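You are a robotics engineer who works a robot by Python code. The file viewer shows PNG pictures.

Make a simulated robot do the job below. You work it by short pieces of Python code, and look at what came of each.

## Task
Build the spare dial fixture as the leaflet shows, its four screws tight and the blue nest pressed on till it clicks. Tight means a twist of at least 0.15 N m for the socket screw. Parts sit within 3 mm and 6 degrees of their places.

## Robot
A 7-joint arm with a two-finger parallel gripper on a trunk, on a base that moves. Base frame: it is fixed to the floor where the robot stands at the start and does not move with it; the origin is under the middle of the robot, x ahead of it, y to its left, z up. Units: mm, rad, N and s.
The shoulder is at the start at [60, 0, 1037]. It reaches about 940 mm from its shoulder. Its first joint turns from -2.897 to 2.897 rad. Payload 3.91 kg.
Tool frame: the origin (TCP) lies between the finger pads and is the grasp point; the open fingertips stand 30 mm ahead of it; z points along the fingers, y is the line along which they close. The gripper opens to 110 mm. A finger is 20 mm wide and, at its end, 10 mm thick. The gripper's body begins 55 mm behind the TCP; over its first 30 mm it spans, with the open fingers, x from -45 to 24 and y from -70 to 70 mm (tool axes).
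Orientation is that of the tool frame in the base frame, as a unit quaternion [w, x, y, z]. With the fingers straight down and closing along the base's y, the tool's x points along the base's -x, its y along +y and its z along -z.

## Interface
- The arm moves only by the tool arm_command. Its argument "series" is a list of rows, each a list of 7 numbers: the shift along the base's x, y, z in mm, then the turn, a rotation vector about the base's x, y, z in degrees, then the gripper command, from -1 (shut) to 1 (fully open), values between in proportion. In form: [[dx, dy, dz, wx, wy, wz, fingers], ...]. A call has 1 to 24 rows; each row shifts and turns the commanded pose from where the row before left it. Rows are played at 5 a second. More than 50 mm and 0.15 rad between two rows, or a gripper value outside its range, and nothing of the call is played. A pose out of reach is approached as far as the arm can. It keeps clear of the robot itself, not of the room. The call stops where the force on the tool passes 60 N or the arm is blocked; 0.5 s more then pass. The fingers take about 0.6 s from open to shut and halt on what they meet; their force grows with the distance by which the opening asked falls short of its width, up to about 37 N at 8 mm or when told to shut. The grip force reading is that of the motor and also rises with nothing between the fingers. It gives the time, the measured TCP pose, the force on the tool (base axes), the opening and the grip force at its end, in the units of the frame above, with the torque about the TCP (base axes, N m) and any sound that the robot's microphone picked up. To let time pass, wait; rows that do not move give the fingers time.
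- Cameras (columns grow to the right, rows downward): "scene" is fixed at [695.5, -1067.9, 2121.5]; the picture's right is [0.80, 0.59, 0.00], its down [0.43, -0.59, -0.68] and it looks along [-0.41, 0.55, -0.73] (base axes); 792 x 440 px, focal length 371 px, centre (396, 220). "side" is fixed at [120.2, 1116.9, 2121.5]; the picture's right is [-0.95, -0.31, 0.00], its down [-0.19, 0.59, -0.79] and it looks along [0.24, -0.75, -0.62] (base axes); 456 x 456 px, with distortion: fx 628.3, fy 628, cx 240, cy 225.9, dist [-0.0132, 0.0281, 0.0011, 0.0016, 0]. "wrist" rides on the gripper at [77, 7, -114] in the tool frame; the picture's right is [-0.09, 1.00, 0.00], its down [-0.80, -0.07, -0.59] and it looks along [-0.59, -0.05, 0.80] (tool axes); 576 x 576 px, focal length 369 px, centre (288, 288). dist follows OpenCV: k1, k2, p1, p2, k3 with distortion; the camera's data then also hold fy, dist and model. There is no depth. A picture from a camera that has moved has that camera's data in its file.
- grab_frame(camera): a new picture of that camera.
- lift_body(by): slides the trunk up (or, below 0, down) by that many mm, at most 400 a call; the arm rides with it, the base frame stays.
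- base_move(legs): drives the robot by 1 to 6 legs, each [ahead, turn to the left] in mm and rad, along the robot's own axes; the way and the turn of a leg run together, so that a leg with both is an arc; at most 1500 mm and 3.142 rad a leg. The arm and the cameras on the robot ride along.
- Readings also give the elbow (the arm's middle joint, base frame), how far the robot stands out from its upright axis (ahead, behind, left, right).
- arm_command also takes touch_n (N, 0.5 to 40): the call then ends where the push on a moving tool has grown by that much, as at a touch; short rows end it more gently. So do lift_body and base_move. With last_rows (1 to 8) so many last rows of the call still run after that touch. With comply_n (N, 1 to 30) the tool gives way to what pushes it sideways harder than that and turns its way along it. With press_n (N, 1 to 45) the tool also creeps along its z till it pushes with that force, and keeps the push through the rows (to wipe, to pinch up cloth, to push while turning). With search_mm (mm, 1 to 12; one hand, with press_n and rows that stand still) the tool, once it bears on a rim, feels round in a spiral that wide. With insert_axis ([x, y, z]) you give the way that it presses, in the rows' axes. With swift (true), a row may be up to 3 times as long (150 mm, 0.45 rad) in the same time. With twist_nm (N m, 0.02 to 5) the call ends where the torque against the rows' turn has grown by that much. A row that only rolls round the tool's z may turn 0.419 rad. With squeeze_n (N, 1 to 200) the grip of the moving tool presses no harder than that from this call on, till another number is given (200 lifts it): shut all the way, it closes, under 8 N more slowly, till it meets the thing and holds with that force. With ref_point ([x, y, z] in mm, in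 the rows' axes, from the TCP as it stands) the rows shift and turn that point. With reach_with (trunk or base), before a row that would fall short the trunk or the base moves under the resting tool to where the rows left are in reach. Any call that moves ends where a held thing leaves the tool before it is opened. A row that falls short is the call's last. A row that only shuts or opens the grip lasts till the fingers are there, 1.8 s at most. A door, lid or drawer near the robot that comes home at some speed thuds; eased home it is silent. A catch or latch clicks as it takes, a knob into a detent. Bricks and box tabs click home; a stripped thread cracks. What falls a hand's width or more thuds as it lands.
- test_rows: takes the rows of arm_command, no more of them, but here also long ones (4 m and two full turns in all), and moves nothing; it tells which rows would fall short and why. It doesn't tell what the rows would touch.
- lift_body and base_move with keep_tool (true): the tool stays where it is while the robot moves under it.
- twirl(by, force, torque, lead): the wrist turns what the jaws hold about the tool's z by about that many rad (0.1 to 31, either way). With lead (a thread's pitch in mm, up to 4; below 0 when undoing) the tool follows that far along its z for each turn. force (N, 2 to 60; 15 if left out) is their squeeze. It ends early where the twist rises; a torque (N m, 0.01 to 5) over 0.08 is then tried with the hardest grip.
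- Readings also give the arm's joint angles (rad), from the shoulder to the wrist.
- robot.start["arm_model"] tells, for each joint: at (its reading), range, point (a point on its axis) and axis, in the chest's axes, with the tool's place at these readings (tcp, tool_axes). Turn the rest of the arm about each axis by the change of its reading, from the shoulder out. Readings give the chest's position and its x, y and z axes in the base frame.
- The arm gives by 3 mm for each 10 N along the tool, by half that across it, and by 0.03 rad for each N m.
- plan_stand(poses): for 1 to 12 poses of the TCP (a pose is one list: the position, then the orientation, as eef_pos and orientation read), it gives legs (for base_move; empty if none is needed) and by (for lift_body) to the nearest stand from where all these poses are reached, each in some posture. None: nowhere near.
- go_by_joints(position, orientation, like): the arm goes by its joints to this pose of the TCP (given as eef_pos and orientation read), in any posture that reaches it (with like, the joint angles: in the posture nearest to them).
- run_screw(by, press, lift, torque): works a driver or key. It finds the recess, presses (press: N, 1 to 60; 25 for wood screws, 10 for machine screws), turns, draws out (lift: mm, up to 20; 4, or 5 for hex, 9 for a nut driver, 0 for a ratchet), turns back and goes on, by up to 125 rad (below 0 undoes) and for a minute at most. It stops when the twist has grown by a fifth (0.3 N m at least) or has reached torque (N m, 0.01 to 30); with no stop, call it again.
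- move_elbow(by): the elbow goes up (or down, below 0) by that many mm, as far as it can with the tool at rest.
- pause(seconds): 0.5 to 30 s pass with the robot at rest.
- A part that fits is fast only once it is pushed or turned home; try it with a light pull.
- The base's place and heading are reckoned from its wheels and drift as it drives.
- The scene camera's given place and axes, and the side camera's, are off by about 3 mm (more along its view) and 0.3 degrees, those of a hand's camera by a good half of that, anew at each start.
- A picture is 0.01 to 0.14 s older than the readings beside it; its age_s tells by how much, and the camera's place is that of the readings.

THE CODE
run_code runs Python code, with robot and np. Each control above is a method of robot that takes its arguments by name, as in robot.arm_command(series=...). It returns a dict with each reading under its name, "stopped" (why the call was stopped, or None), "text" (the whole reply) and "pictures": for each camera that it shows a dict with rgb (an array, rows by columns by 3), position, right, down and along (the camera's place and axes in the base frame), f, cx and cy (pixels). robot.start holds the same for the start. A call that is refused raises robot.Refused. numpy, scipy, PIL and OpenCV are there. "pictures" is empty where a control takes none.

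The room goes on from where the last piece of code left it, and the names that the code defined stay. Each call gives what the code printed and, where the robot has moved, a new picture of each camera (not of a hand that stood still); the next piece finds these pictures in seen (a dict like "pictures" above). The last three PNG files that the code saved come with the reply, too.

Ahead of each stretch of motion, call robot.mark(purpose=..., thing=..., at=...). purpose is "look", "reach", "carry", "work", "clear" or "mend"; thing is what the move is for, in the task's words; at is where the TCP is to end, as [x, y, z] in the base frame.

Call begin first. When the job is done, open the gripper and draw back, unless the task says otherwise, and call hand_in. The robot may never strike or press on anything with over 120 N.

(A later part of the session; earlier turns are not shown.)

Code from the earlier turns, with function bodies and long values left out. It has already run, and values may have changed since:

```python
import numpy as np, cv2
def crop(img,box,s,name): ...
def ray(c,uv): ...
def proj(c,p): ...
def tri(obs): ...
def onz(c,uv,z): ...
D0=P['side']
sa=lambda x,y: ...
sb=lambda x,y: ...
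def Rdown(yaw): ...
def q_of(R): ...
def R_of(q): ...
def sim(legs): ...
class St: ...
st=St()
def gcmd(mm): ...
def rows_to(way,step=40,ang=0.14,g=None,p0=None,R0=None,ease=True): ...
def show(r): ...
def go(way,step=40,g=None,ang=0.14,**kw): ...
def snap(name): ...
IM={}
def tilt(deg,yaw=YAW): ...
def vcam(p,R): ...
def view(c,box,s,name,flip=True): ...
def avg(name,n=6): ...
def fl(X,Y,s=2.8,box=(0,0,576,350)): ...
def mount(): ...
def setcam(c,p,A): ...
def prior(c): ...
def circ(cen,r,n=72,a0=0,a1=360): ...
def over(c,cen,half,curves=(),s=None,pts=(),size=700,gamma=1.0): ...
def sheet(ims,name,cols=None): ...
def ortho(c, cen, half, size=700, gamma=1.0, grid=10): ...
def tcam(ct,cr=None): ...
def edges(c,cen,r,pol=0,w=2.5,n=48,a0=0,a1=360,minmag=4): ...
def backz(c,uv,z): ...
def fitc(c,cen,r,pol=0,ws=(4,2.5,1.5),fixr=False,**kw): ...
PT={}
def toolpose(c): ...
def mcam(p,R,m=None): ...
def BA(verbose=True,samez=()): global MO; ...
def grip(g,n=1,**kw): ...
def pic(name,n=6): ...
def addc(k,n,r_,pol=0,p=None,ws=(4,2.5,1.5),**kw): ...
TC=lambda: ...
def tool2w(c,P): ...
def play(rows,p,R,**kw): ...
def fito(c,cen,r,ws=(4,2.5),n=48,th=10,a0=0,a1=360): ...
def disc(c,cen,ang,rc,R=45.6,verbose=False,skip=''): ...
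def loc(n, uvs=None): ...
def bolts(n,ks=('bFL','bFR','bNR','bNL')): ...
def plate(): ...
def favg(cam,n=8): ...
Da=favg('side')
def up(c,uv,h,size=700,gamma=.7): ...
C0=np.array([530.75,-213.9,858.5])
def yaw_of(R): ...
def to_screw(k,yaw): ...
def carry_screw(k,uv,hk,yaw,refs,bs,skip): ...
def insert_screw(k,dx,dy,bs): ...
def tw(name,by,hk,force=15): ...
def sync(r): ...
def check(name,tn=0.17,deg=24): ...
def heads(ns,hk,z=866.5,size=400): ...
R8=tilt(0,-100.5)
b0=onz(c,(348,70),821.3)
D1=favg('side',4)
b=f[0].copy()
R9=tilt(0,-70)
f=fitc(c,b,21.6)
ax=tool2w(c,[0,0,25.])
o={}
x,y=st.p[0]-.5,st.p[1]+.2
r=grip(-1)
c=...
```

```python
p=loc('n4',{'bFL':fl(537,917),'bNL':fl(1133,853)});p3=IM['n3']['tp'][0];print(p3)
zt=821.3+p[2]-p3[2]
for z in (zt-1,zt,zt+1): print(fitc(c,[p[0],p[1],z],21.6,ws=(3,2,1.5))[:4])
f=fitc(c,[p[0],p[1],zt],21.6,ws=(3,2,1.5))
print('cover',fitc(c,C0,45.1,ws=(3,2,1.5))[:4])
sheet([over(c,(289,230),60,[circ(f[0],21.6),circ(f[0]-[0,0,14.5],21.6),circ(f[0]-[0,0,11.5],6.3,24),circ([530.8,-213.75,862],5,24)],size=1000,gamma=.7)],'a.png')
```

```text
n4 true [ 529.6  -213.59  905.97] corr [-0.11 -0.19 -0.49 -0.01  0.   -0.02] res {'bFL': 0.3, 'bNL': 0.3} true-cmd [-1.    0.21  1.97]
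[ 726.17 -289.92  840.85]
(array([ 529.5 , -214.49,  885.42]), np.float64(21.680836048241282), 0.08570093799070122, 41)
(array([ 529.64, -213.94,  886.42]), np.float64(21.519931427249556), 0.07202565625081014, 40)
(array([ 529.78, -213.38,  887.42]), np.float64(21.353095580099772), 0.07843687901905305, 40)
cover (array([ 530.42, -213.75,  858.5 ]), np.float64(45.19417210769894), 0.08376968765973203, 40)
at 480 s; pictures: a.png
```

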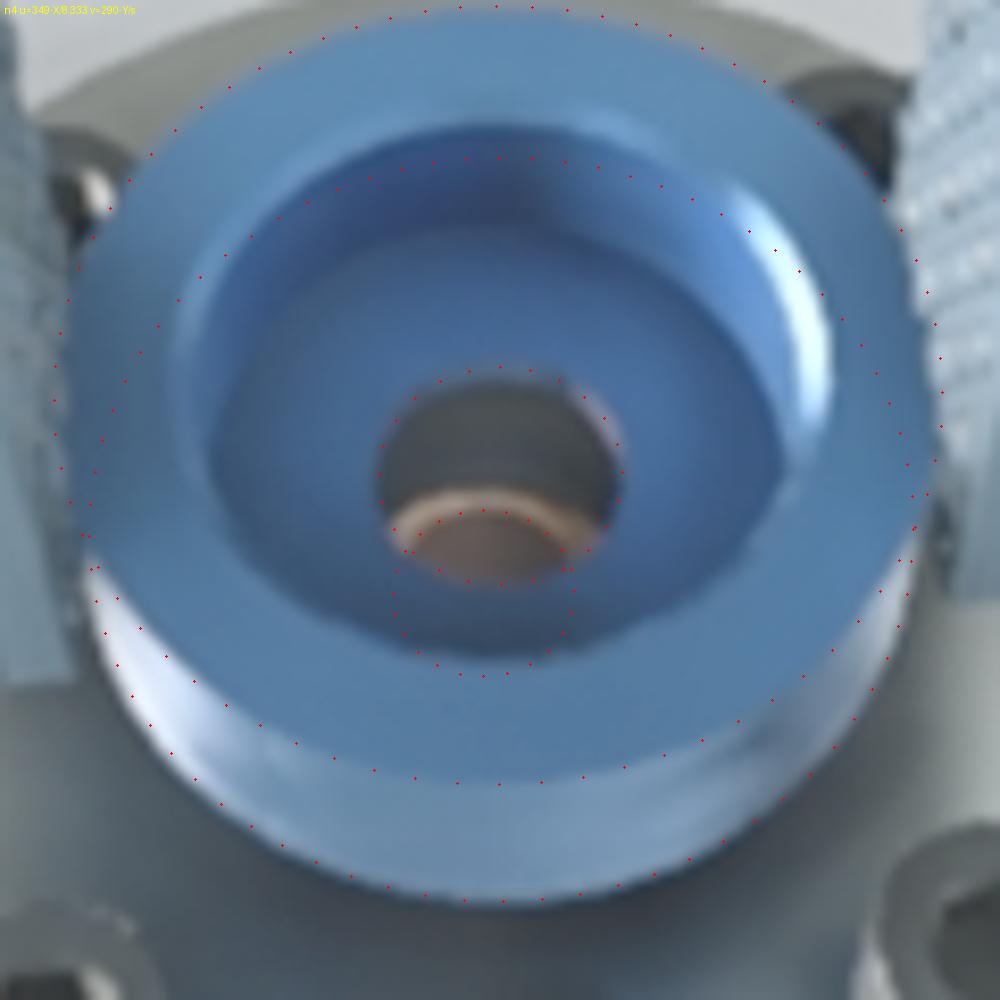

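```python
x,y,z=st.p[0]+.8,st.p[1]+.05,st.p[2]
r=go([((x,y,z-7),R8,3.5),((x,y,z-15),R8,.8)],touch_n=4)
c=pic('n5');p=bolts('n5',('bFL','bNL'));print('nest bottom',p[2]-34.3)
sheet([over(c,(289,230),60,[circ([530.8,-213.75,862],5,24)],size=900,gamma=.7)],'a.png')
```

```text
t 483.0 pos [ 531.2 -213.6  891.5] yaw -100.30 zax [0.09 0.07] F [-2.0, 1.4, -2.1] T [0.01, 0.08, -0.01] gap 41.6 gf 36.8 stop stopped in row 13: the force on the tool changed by as much as was asked; the commanded pose now lies on the row's line, as far along as the tool got
    joint angles: [-0.599, 0.307, -0.431, 2.4, 0.284, 0.475, 1.511]
    joints allow a turn about the tool's z of: [2.269, -5.934]
    heard: snap
    stopped in row 13: the force on the tool changed by as much as was asked; the commanded pose now lies on the row's line, as far along as the tool got
   bFL n5 [ 590.46 -154.53  816.32] r 5.47 res 0.05 n 43
   bNL n5 [ 496.32 -137.42  816.3 ] r 5.53 res 0.05 n 43
n5 true [ 530.42 -213.56  891.69] corr [-0.36 -0.01  0.21  0.    0.01 -0.01] res {'bFL': 0.1, 'bNL': 0.1} true-cmd [-0.98  0.19  0.21]
nest bottom 857.386289607648
at 483 s; pictures: scene, wrist, side, a.png
```

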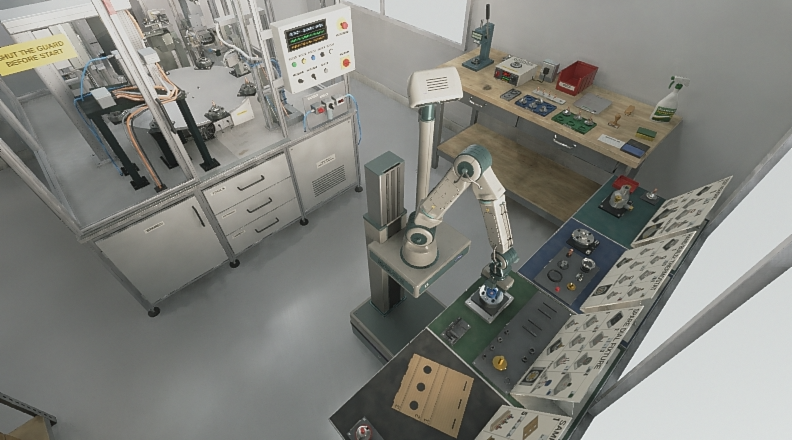

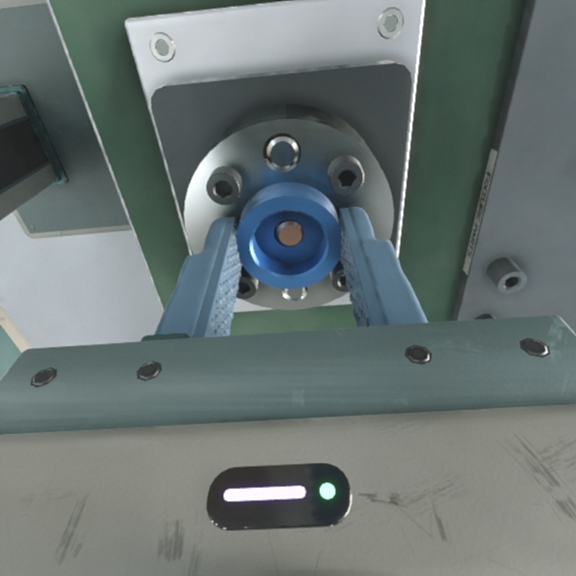

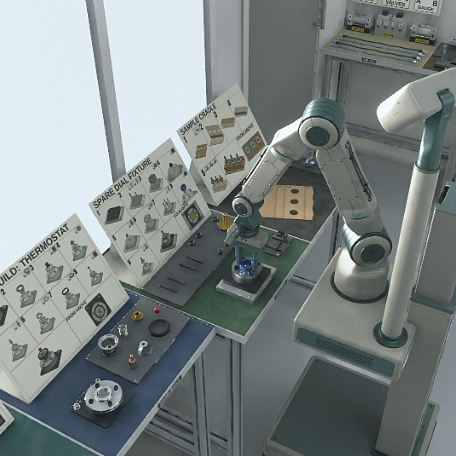

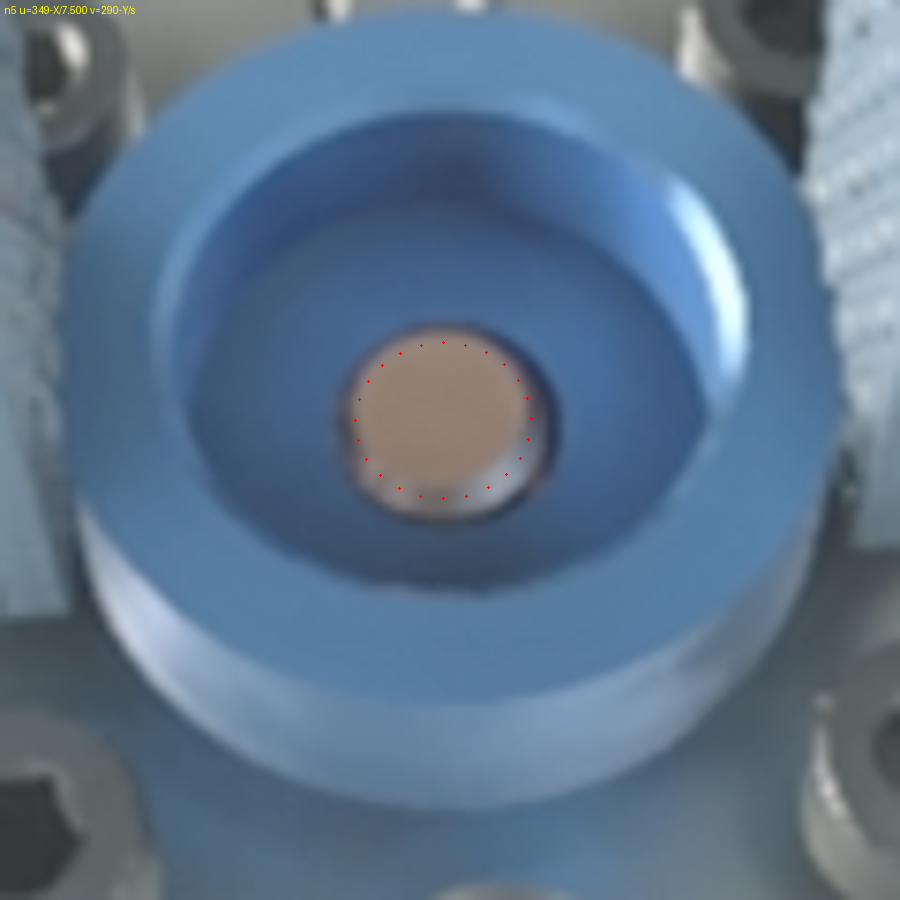

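```python
robot.mark(purpose="work",thing="blue nest",at=[530.5,-213.6,891.5])
z=st.p[2]
r=go([((x,y,z-3.5),R8,1.2)])
r=go([((x,y,z),R8,1.8),((x,y,z+1.5),R8,.5)])
c=pic('n6');p=bolts('n6',('bFL','bNL'))
sheet([over(c,(289,230),60,[circ([530.8,-213.75,862],5,24)],size=900,gamma=.7)],'a.png')
```

```text
t 483.7 pos [ 531.2 -213.6  891.5] yaw -100.30 zax [0.25 0.06] F [-2.1, 3.6, 10.2] T [0.02, 0.15, -0.04] gap 41.6 gf 37.1 stop None
    joint angles: [-0.597, 0.311, -0.429, 2.398, 0.286, 0.475, 1.508]
    joints allow a turn about the tool's z of: [2.269, -5.934]
t 484.8 pos [ 531.2 -213.6  891.5] yaw -100.30 zax [0.25 0.06] F [-1.0, 1.9, -6.2] T [0.06, 0.1, -0.06] gap 41.6 gf 36.7 stop None
    joint angles: [-0.599, 0.307, -0.431, 2.4, 0.284, 0.475, 1.511]
    joints allow a turn about the tool's z of: [2.269, -5.934]
   bFL n6 [ 590.56 -154.54  816.32] r 5.47 res 0.05 n 42
   bNL n6 [ 496.03 -137.1   816.3 ] r 5.04 res 0.13 n 39
n6 true [ 530.54 -213.74  891.16] corr [-0.22 -0.17 -0.3  -0.01  0.01  0.03] res {'bFL': 0.2, 'bNL': 0.2} true-cmd [-0.86  0.01 -1.82]
at 485 s; pictures: scene, wrist, side, a.png
```

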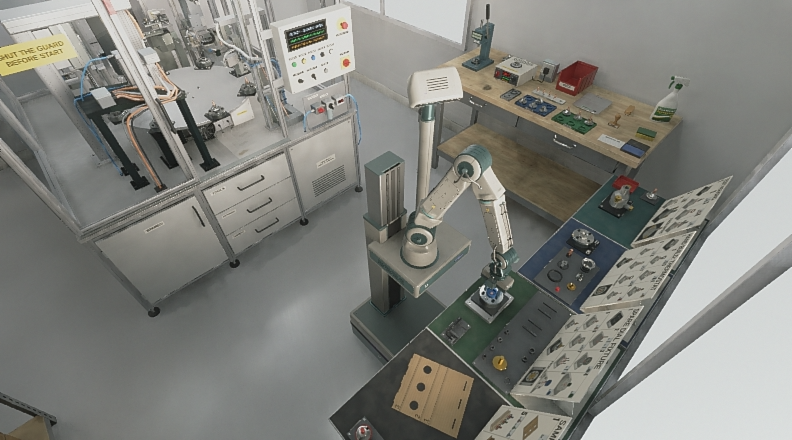

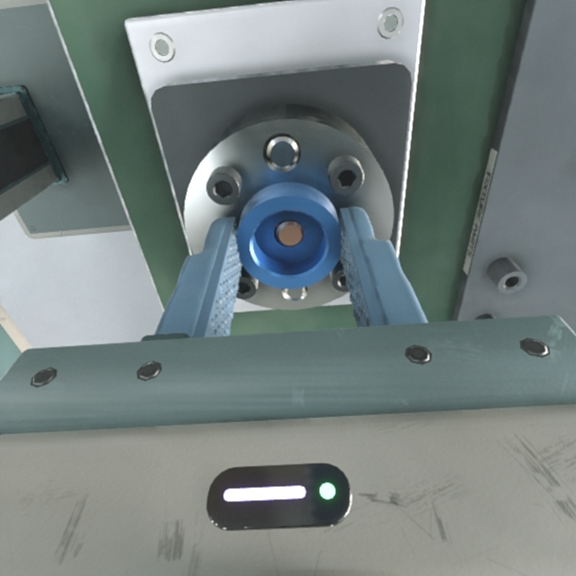

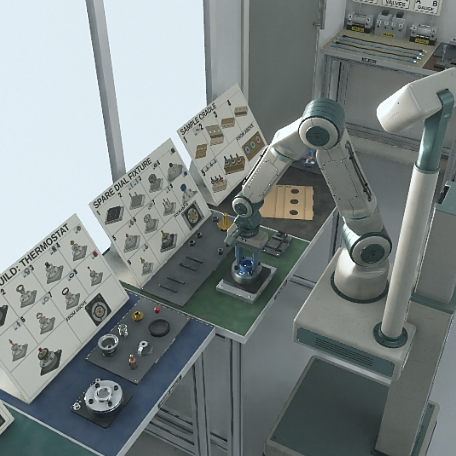

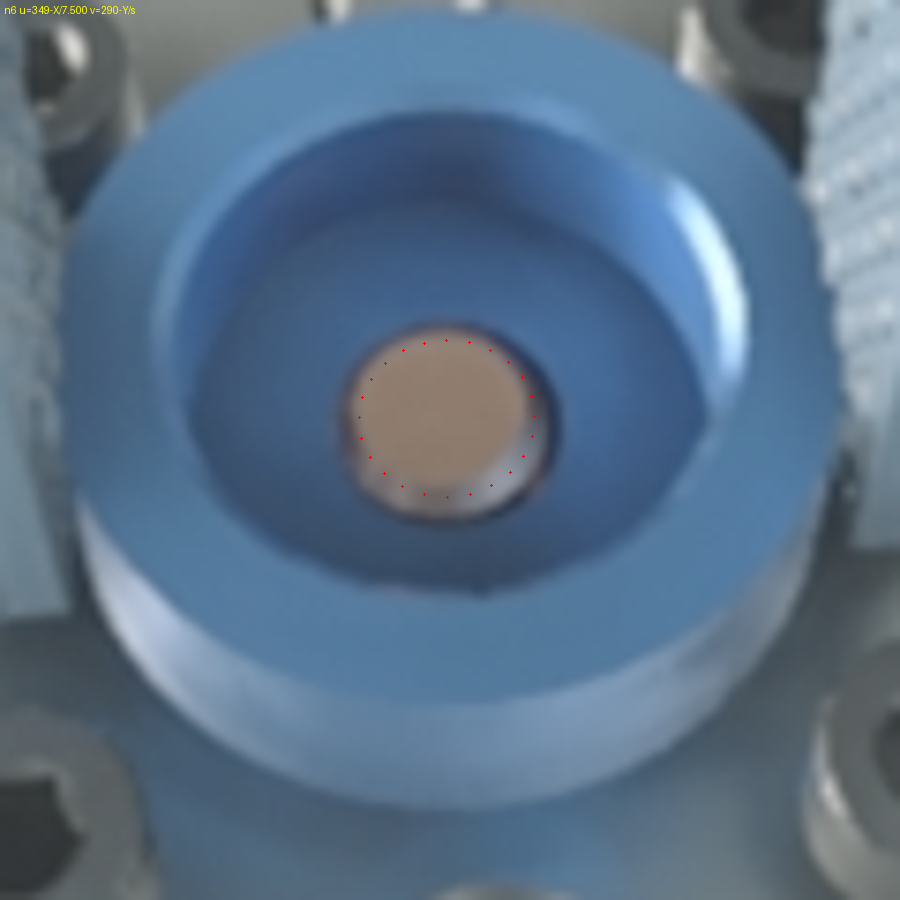

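```python
robot.mark(purpose="clear",thing="blue nest",at=[530.5,-213.6,915])
grip(gcmd(52));c0=pic('n7')
g=PT['goldD'];print(g,PT['gold'])
r1,p,R=rows_to([((x,y,915),R8,22)])
robot.mark(purpose="reach",thing="gold master part",at=[g[0],g[1],872])
r2,p,R=rows_to([((550,-243,925),R8,40),((664,-413,920),R8,42),((g[0]+.3,g[1],905),R8,12)],g=gcmd(32),p0=p,R0=R)
play(r1+r2,p,R);c=pic('g1')
sheet([over(c0,(289,230),65,size=800,gamma=.7),over(c,(289,205),65,[circ(g,25),circ(PT['gold'],7,36)],size=800,gamma=.8)],'a.png')
```

```text
t 485.8 pos [ 531.3 -213.5  891.4] yaw -100.30 zax [0.25 0.06] F [-0.3, -0.3, -0.5] T [0.0, 0.04, -0.02] gap 51.6 gf 0.0 stop None
    mean force: [-0.27, -0.09, -0.08]
    joint angles: [-0.6, 0.307, -0.431, 2.4, 0.284, 0.473, 1.513]
    joints allow a turn about the tool's z of: [2.269, -5.934]
[ 674.83 -428.02  822.78] [ 674.89 -428.28  865.9 ]
t 488.2 pos [ 675.4 -427.8  906.7] yaw -100.23 zax [0.18 0.15] F [-0.3, 0.8, 0.4] T [0.02, 0.0, 0.03] gap 31.6 gf 0.1 stop None
    joint angles: [-0.096, 0.637, -0.443, 1.766, 0.363, 0.817, 1.058]
    joints allow a turn about the tool's z of: [2.443, -5.236]
at 488 s; pictures: scene, wrist, side, a.png
```

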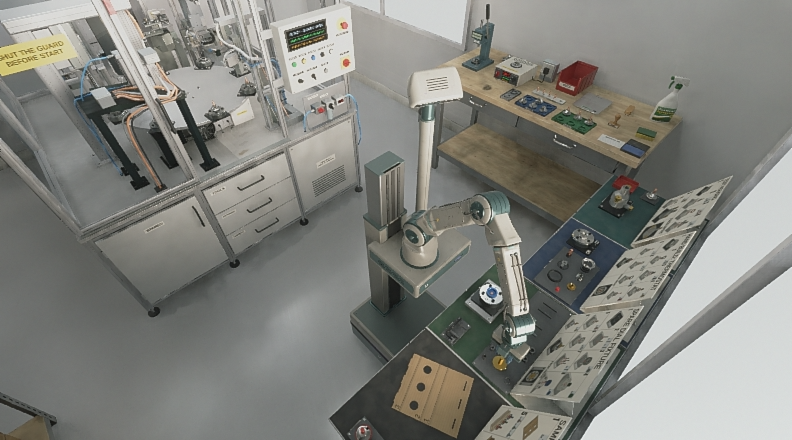

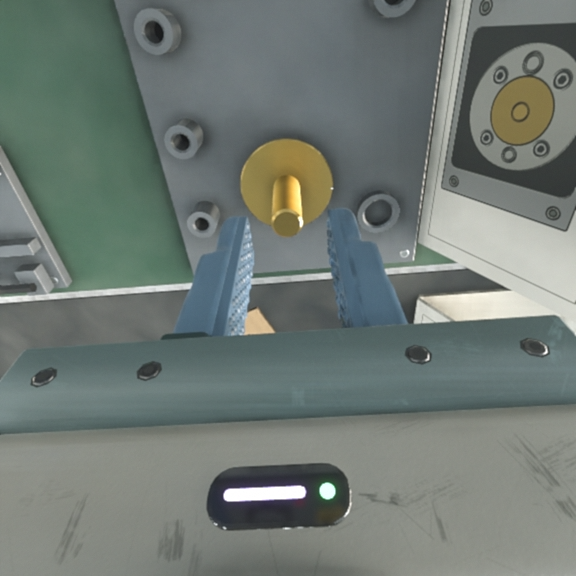

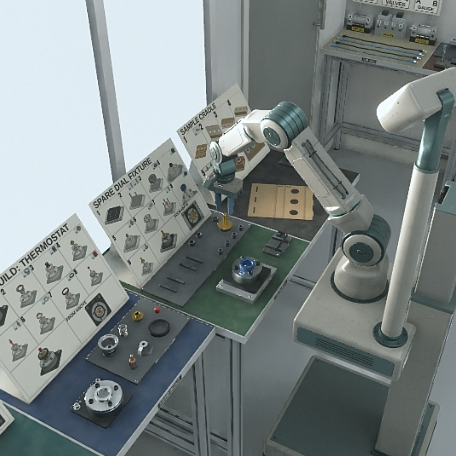

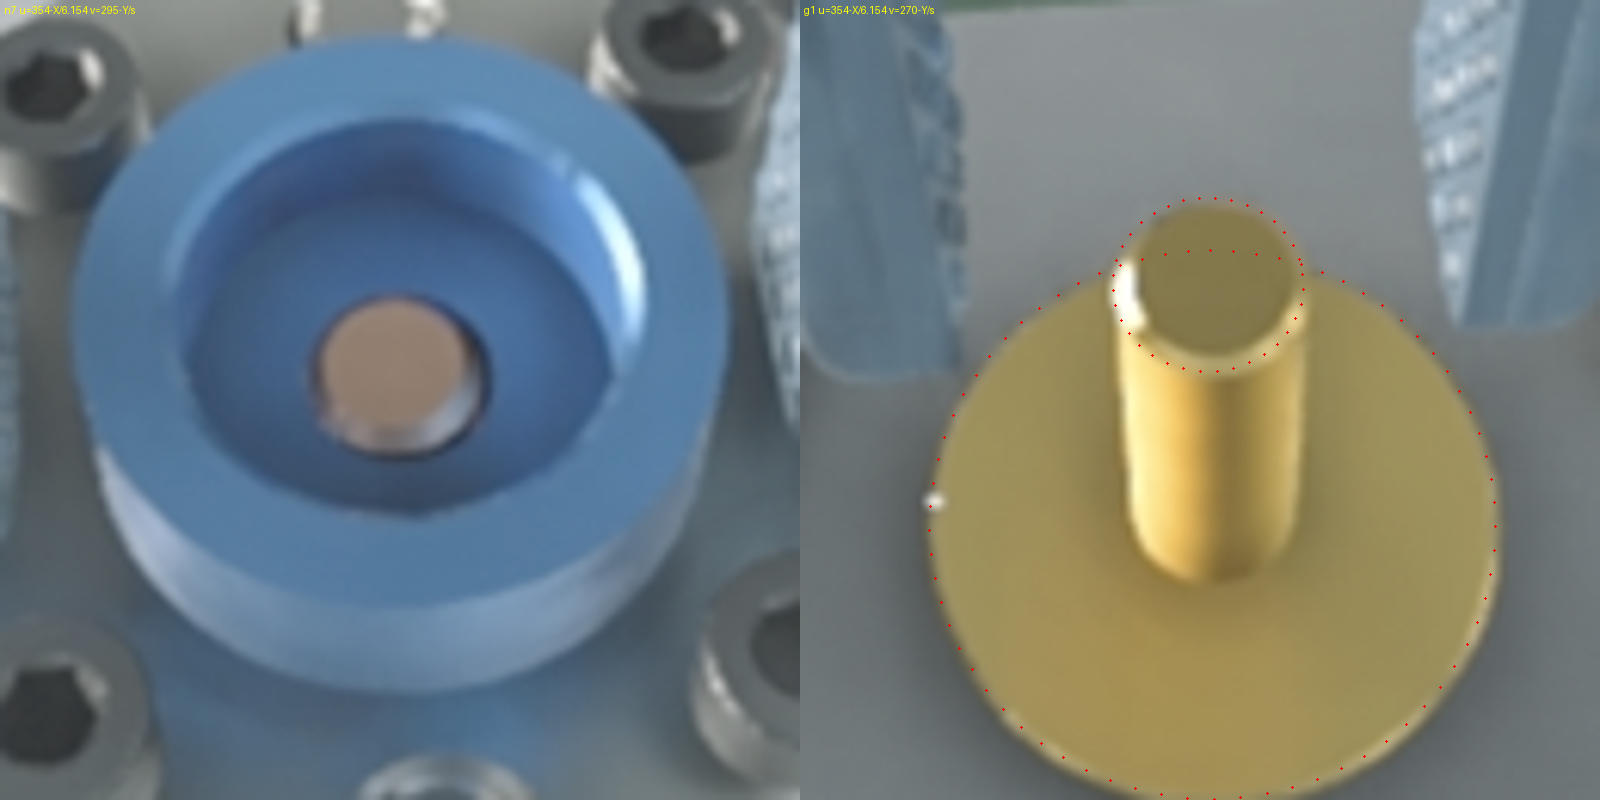

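```python
addc('goldD','g1',25,0);p=loc('g1');ax=tool2w(c,[0,0,18.])
x,y=st.p[0]+g[0]-ax[0]-.2,st.p[1]+g[1]-.1-ax[1]-.2;z=st.p[2]+872-p[2];print(x,y,z)
go([((x,y,z),R8,12)])
r=grip(-1);c0=pic('g2')
if 11<r['finger_gap']<15:
    robot.mark(purpose="carry",thing="gold master part",at=[530.5,-213.8,925])
    go([((x,y,z+20),R8,10),((x-12,y+20,z+68),R8,27),((542,-230,962),R8,42),((531.2,-213.9,945),R8,13)])
    c=pic('g3');p=bolts('g3',('bFL','bNL'))
    addc('goldD','g2',25,0,a0=20,a1=140,fixr=True);p2=loc('g2')
    dz=p[2]-p2[2]
    f1=fitc(c,[p[0],p[1],822.8+dz],25,ws=(3,2,1.5),a0=20,a1=140,fixr=True);f2=fitc(c,[p[0],p[1],865.9+dz],6,ws=(2,1.5));print(f1[:4],f2[:4])
    bolts('n7',('bFL','bNL'));print('nest',fitc(IM['n7'],[530.5,-213.8,872.2],21.6,ws=(3,2,1.5))[:4])
    sheet([over(c,(289,205),80,[circ(f1[0],25),circ(f2[0],6,36),circ([530.5,-213.8,872.2],21.6)],size=900,gamma=.8)],'a.png')
```

```text
goldD g1 [ 674.81 -427.48  822.78] r 25.10 res 0.11 n 43
g1 true [ 675.47 -428.34  906.11] corr [ 0.03 -0.41  0.14 -0.01 -0.    0.  ] res {'goldD': 0.1} true-cmd [ 0.33 -0.32  1.11]
674.2338321415704 -428.02584788555424 870.8919871816476
t 489.3 pos [ 674.3 -427.5  870.8] yaw -100.23 zax [0.18 0.15] F [0.4, 0.2, -0.2] T [0.0, 0.02, -0.02] gap 31.6 gf 0.1 stop None
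    joint angles: [-0.075, 0.693, -0.414, 1.785, 0.394, 0.742, 1.031]
    joints allow a turn about the tool's z of: [2.443, -5.236]
t 489.8 pos [ 673.7 -429.3  870.6] yaw -100.23 zax [0.18 0.15] F [-0.3, 0.1, 0.9] T [-0.01, -0.03, 0.01] gap 13.1 gf 37.3 stop None
    mean force: [0.19, -0.02, 0.26]
    joint angles: [-0.073, 0.693, -0.414, 1.784, 0.394, 0.742, 1.03]
    joints allow a turn about the tool's z of: [2.443, -5.236]
t 492.7 pos [ 532.4 -213.1  944.5] yaw -100.23 zax [0.18 0.15] F [1.6, 0.1, -1.5] T [-0.02, -0.01, -0.03] gap 13.1 gf 37.1 stop None
    joint angles: [-0.642, 0.164, -0.466, 2.356, 0.124, 0.637, 1.66]
    joints allow a turn about the tool's z of: [2.443, -4.887]
   bFL g3 [ 590.3  -153.88  816.32] r 5.49 res 0.05 n 40
   bNL g3 [ 496.28 -136.91  816.3 ] r 5.60 res 0.09 n 40
g3 true [ 531.47 -214.27  945.24] corr [-0.25 -0.53  0.29 -0.01  0.01 -0.02] res {'bFL': 0.3, 'bNL': 0.2} true-cmd [ 0.27 -0.37  0.24]
   goldD g2 [ 673.89 -428.68  822.78] r 25.00 res 0.04 n 48
g2 true [ 674.52 -428.83  870.68] corr [ 0.83  0.47 -0.28  0.01 -0.01 -0.  ] res {'goldD': 0.2} true-cmd [ 0.29 -0.8  -0.21]
(array([ 532.14, -213.39,  897.36]), 25, 0.1224604472380122, 42) (array([ 531.17, -215.09,  940.46]), np.float64(6.148834610367307), 0.0997918786155143, 33)
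   bFL n7 [ 590.46 -154.49  816.32] r 5.44 res 0.04 n 42
   bNL n7 [ 495.89 -137.47  816.3 ] r 4.96 res 0.11 n 37
n7 true [ 530.69 -213.51  891.11] corr [-0.21 -0.01 -0.28 -0.    0.   -0.04] res {'bFL': 0.3, 'bNL': 0.3} true-cmd [-0.71  0.24 -1.87]
nest (array([ 530.66, -213.66,  872.2 ]), np.float64(21.512326053456743), 0.05255401677458238, 42)
at 493 s; pictures: scene, wrist, side, a.png
```

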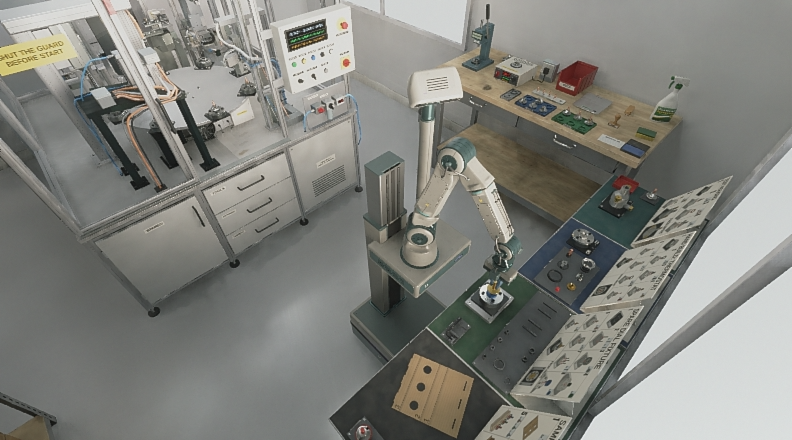

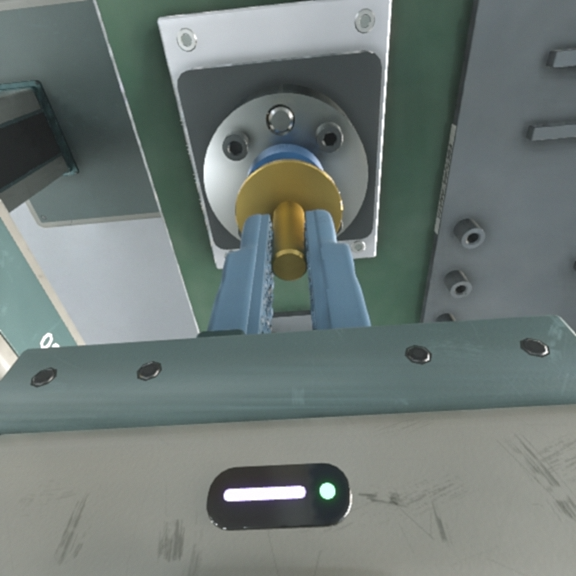

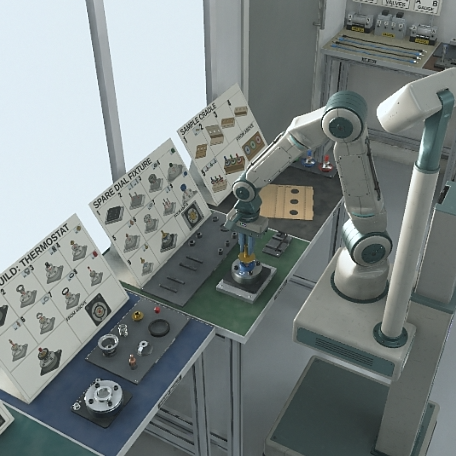

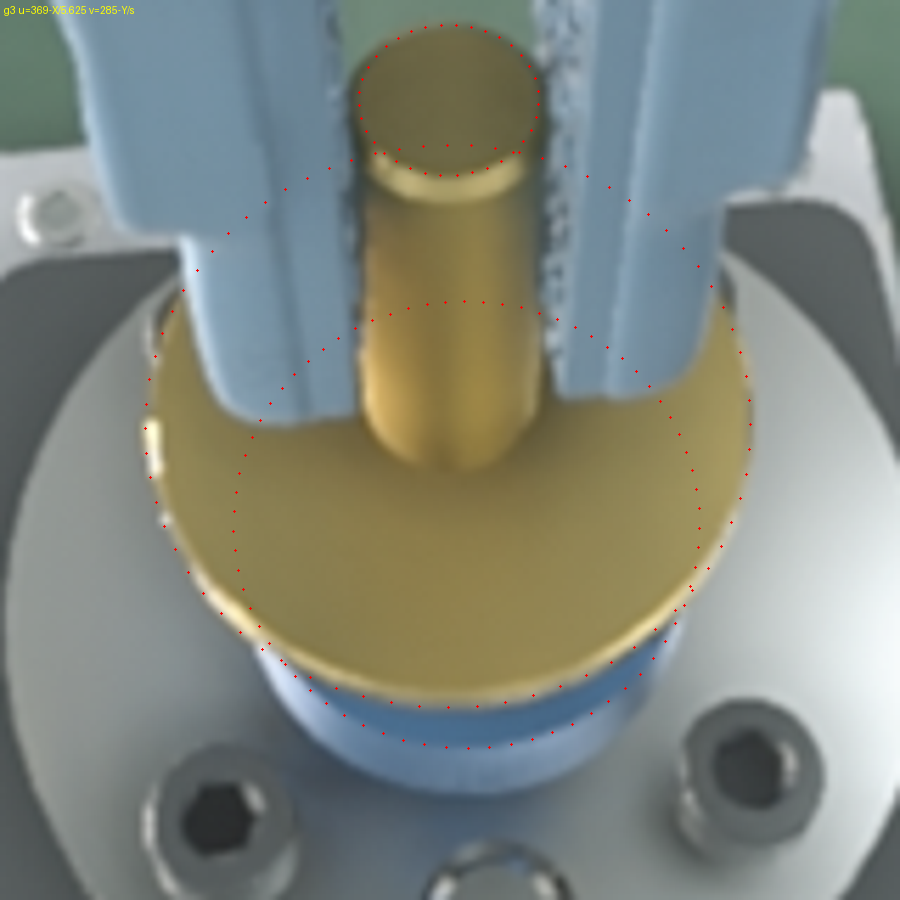

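```python
x,y,z=st.p[0]-1.5,st.p[1]+.4,st.p[2]
r=go([((x,y,z-5),R8,3),((x,y,z-17),R8,1.7),((x,y,z-27),R8,1.0)],touch_n=6)
c=pic('g4');p=bolts('g4',('bFL','bNL'));print('disc top',p[2]-47.9)
sheet([over(c,(289,205),80,size=900,gamma=.8)],'a.png')
```

```text
t 496.4 pos [ 530.2 -212.9  926.3] yaw -100.23 zax [0.18 0.15] F [0.3, -0.6, -1.2] T [0.0, -0.02, 0.03] gap 13.1 gf 36.6 stop stopped in row 16: the force on the tool changed by as much as was asked; the commanded pose now lies on the row's line, as far along as the tool got
    joint angles: [-0.623, 0.209, -0.449, 2.377, 0.168, 0.576, 1.623]
    joints allow a turn about the tool's z of: [2.443, -5.934]
    stopped in row 16: the force on the tool changed by as much as was asked; the commanded pose now lies on the row's line, as far along as the tool got
   bFL g4 [ 589.4  -154.3   816.32] r 5.51 res 0.08 n 39
   bNL g4 [ 495.7  -137.04  816.3 ] r 5.15 res 0.10 n 47
g4 true [ 529.73 -213.52  927.22] corr [ 0.46 -0.28  0.6   0.   -0.01  0.01] res {'bFL': 0.4, 'bNL': 0.3} true-cmd [ 0.03 -0.02  0.92]
disc top 879.3236994971178
at 496 s; pictures: scene, wrist, side, a.png
```

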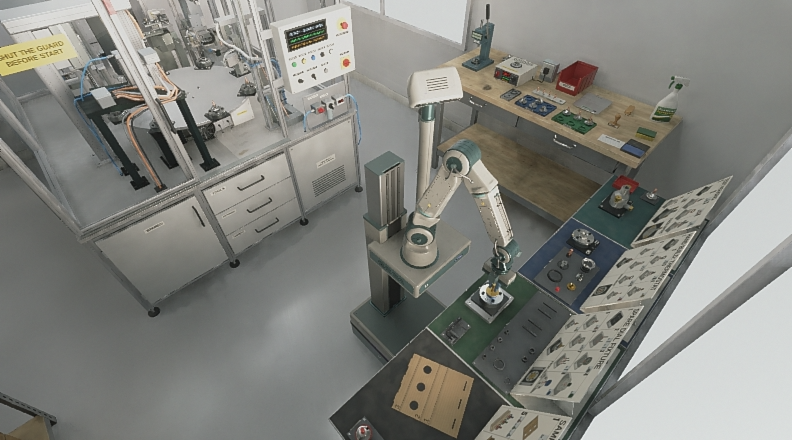

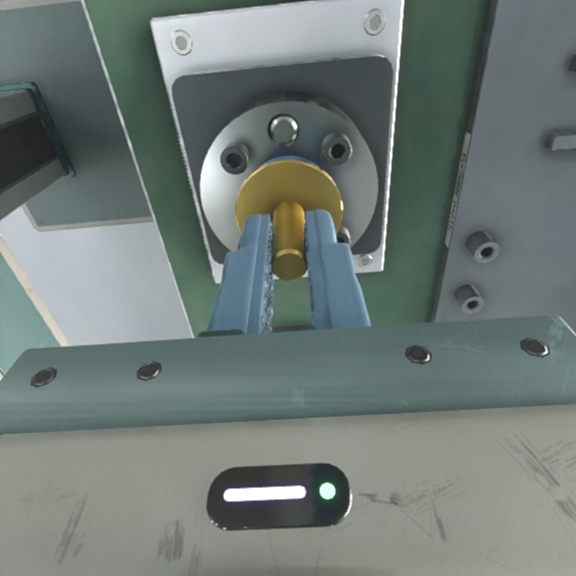

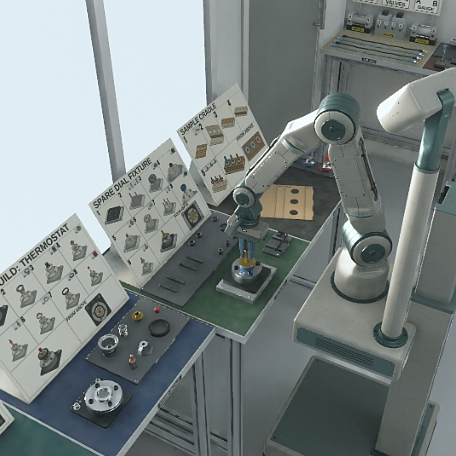

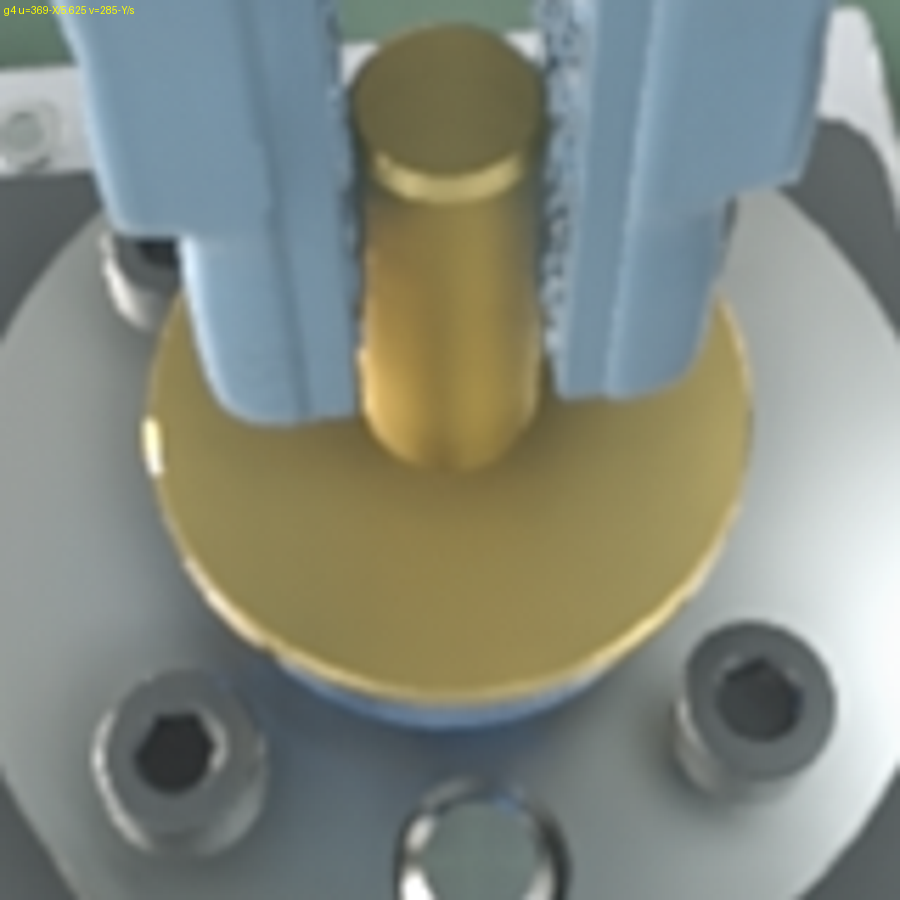

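```python
robot.mark(purpose="clear",thing="gold master part",at=[500,-120,1030])
grip(gcmd(36));c0=pic('g5')
go([((x,y,970),R8,22),((522,-195,1000),tilt(0,-95),36),((500,-120,1030),tilt(0,-75),30)],g=1)
c=pic('end');bolts('end',('bFL','bNL','bNR','bFR'));bolts('g5',('bFL','bNL'))
gc=np.array([530.6,-213.8,879.3])
for n in ('g5','end'): print(n,fitc(IM[n],gc,25,ws=(3,2,1.5))[:3],fitc(IM[n],gc+[0,0,43.1],6.2,ws=(3,2,1.5))[:3])
sheet([over(c,gc-[0,0,15],75,[circ(gc,25,36),circ(gc+[0,0,43.1],6.2,18)],size=1000,gamma=.8),over(IM['leafL2'],(240,85),65,size=1000).resize((1000,1000))],'a.png')
D2=favg('side');S2=favg('scene')
sheet([up(D0,(225,255),75,800,.8),up(D2,(225,255),75,800,.8)],'b.png')
```

```text
t 497.0 pos [ 530.3 -212.7  926.3] yaw -100.23 zax [0.18 0.15] F [0.6, 0.6, -0.3] T [-0.01, 0.01, -0.03] gap 36.5 gf 0.0 stop None
    mean force: [0.32, -0.03, -0.11]
    joint angles: [-0.623, 0.209, -0.449, 2.377, 0.168, 0.576, 1.623]
    joints allow a turn about the tool's z of: [2.443, -5.934]
t 499.2 pos [ 500.6 -120.7 1030.4] yaw -75.05 zax [0.14 0.18] F [0.0, 0.2, 0.4] T [0.01, 0.0, 0.01] gap 110.2 gf 0.1 stop None
    joint angles: [-0.817, -0.052, -0.3, 2.281, -0.021, 0.908, 1.665]
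    joints allow a turn about the tool's z of: [1.222, -4.712]
   bFL end [ 589.39 -153.76  816.32] r 4.58 res 0.19 n 34
   bNL end [ 495.96 -137.85  816.3 ] r 5.60 res 0.09 n 40
   bNR end [ 469.99 -273.06  816.29] r 4.88 res 0.19 n 39
   bFR end [ 563.71 -289.5   816.3 ] r 5.12 res 0.25 n 44
end true [ 500.04 -121.63 1030.75] corr [ 0.4  -0.06  0.3  -0.02 -0.04  0.03] res {'bFR': 1.0, 'bFL': 0.7, 'bNR': 0.5, 'bNL': 1.1} true-cmd [ 0.04 -1.63  0.75]
   bFL g5 [ 589.48 -154.24  816.32] r 5.48 res 0.07 n 42
   bNL g5 [ 495.74 -137.02  816.3 ] r 5.16 res 0.11 n 38
g5 true [ 529.76 -213.37  927.1 ] corr [ 0.4  -0.32  0.57 -0.   -0.01  0.01] res {'bFL': 0.4, 'bNL': 0.3} true-cmd [0.06 0.13 0.8 ]
g5 (array([ 530.35, -212.93,  879.3 ]), np.float64(25.03295064973257), 0.12449955931411161) (array([ 529.63, -214.22,  922.4 ]), np.float64(6.085214802894436), 0.08880872638267467)
end (array([ 530.5 , -212.88,  879.3 ]), np.float64(25.047121123449955), 0.23609456840891951) (array([ 530.89, -213.65,  922.4 ]), np.float64(7.219620943149838), 0.12357515879431613)
at 499 s; pictures: scene, wrist, side, a.png, b.png
```

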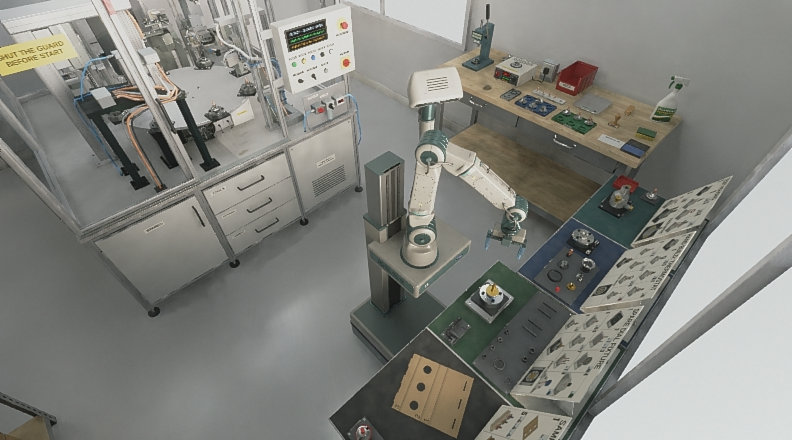

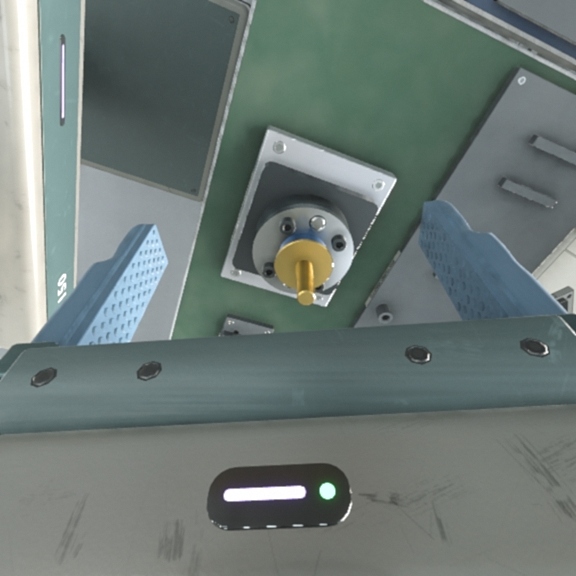

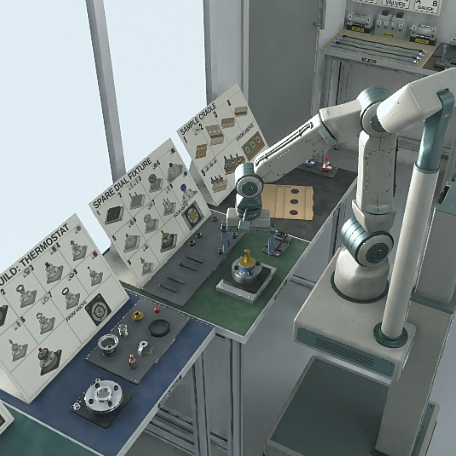

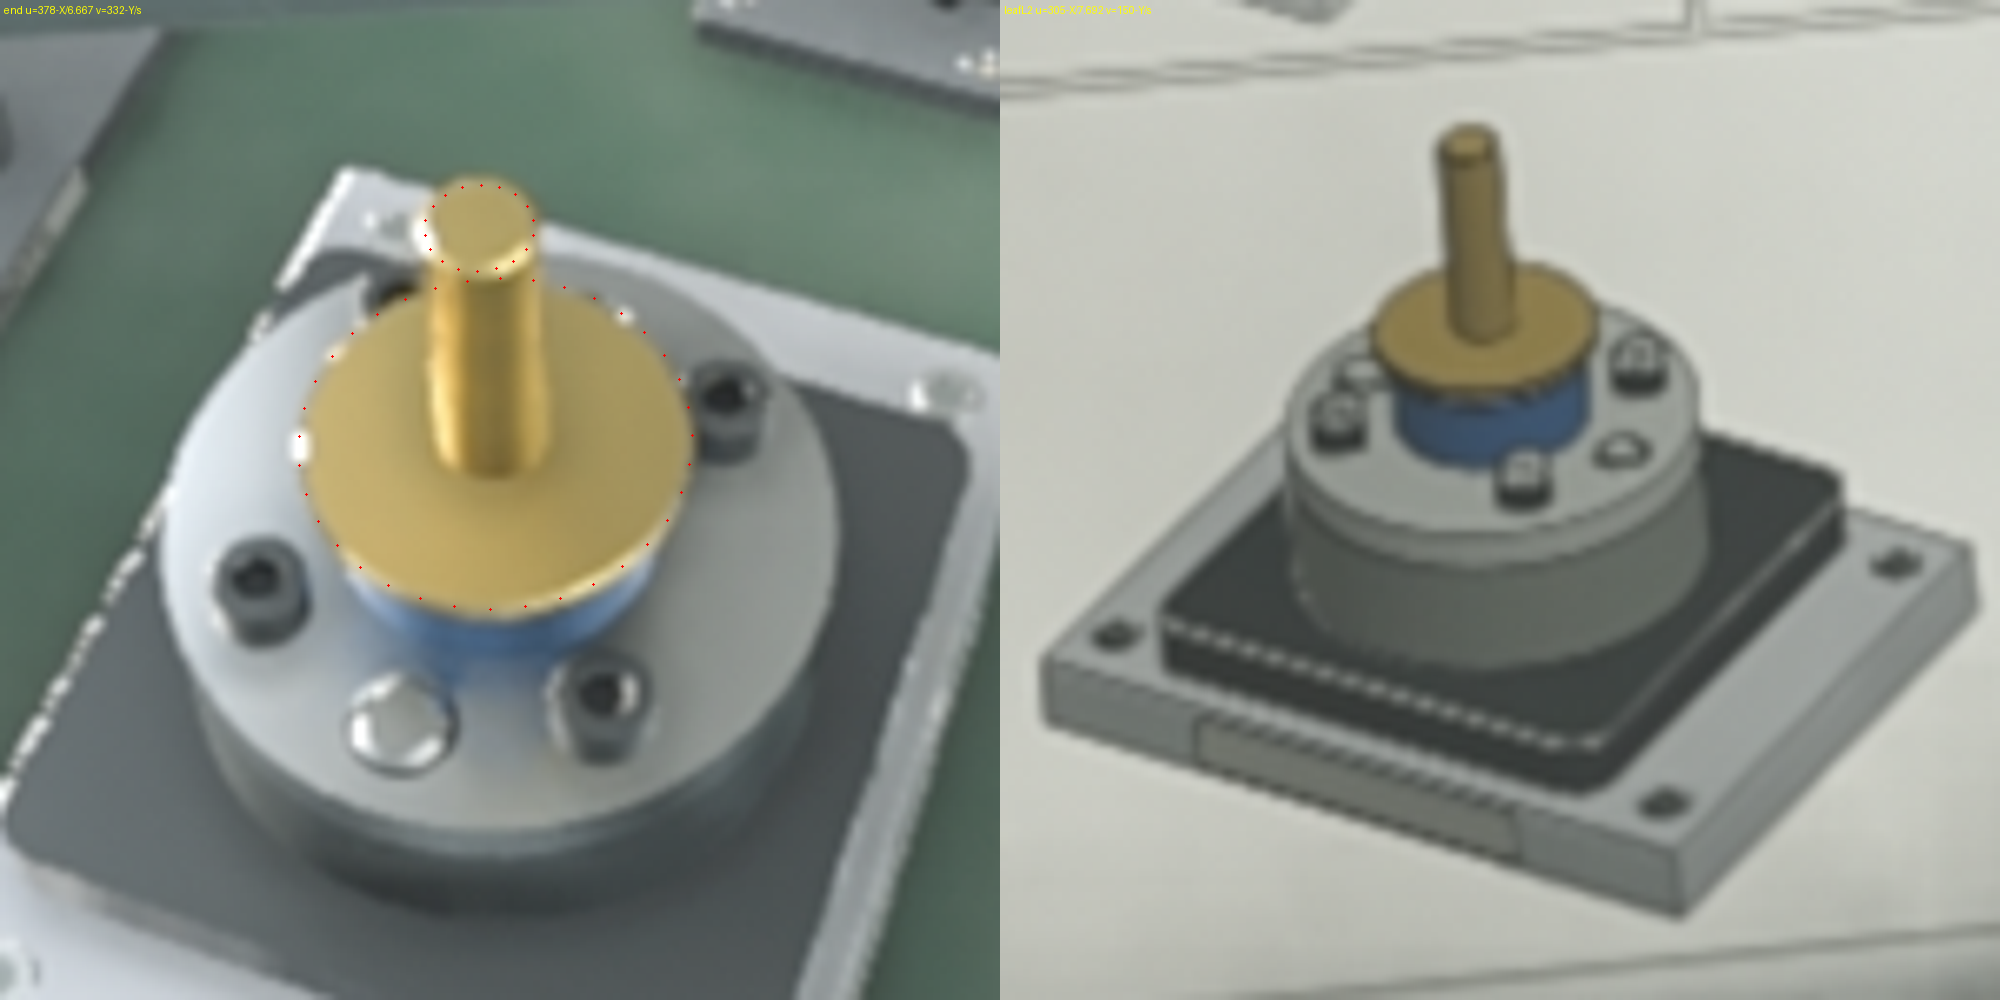

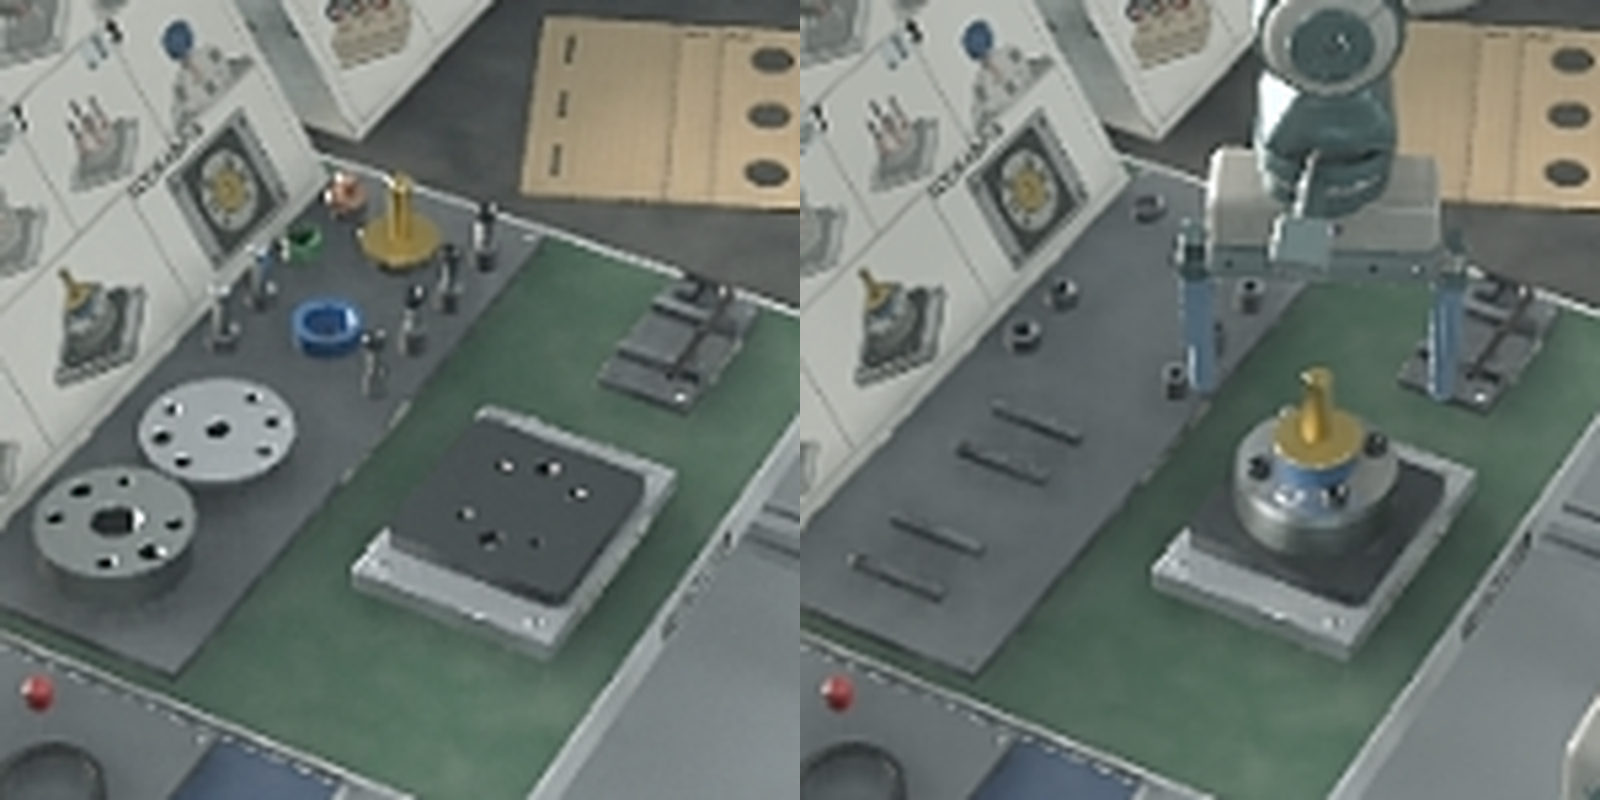

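Request:
hand_in()

```text
Handed in.
```

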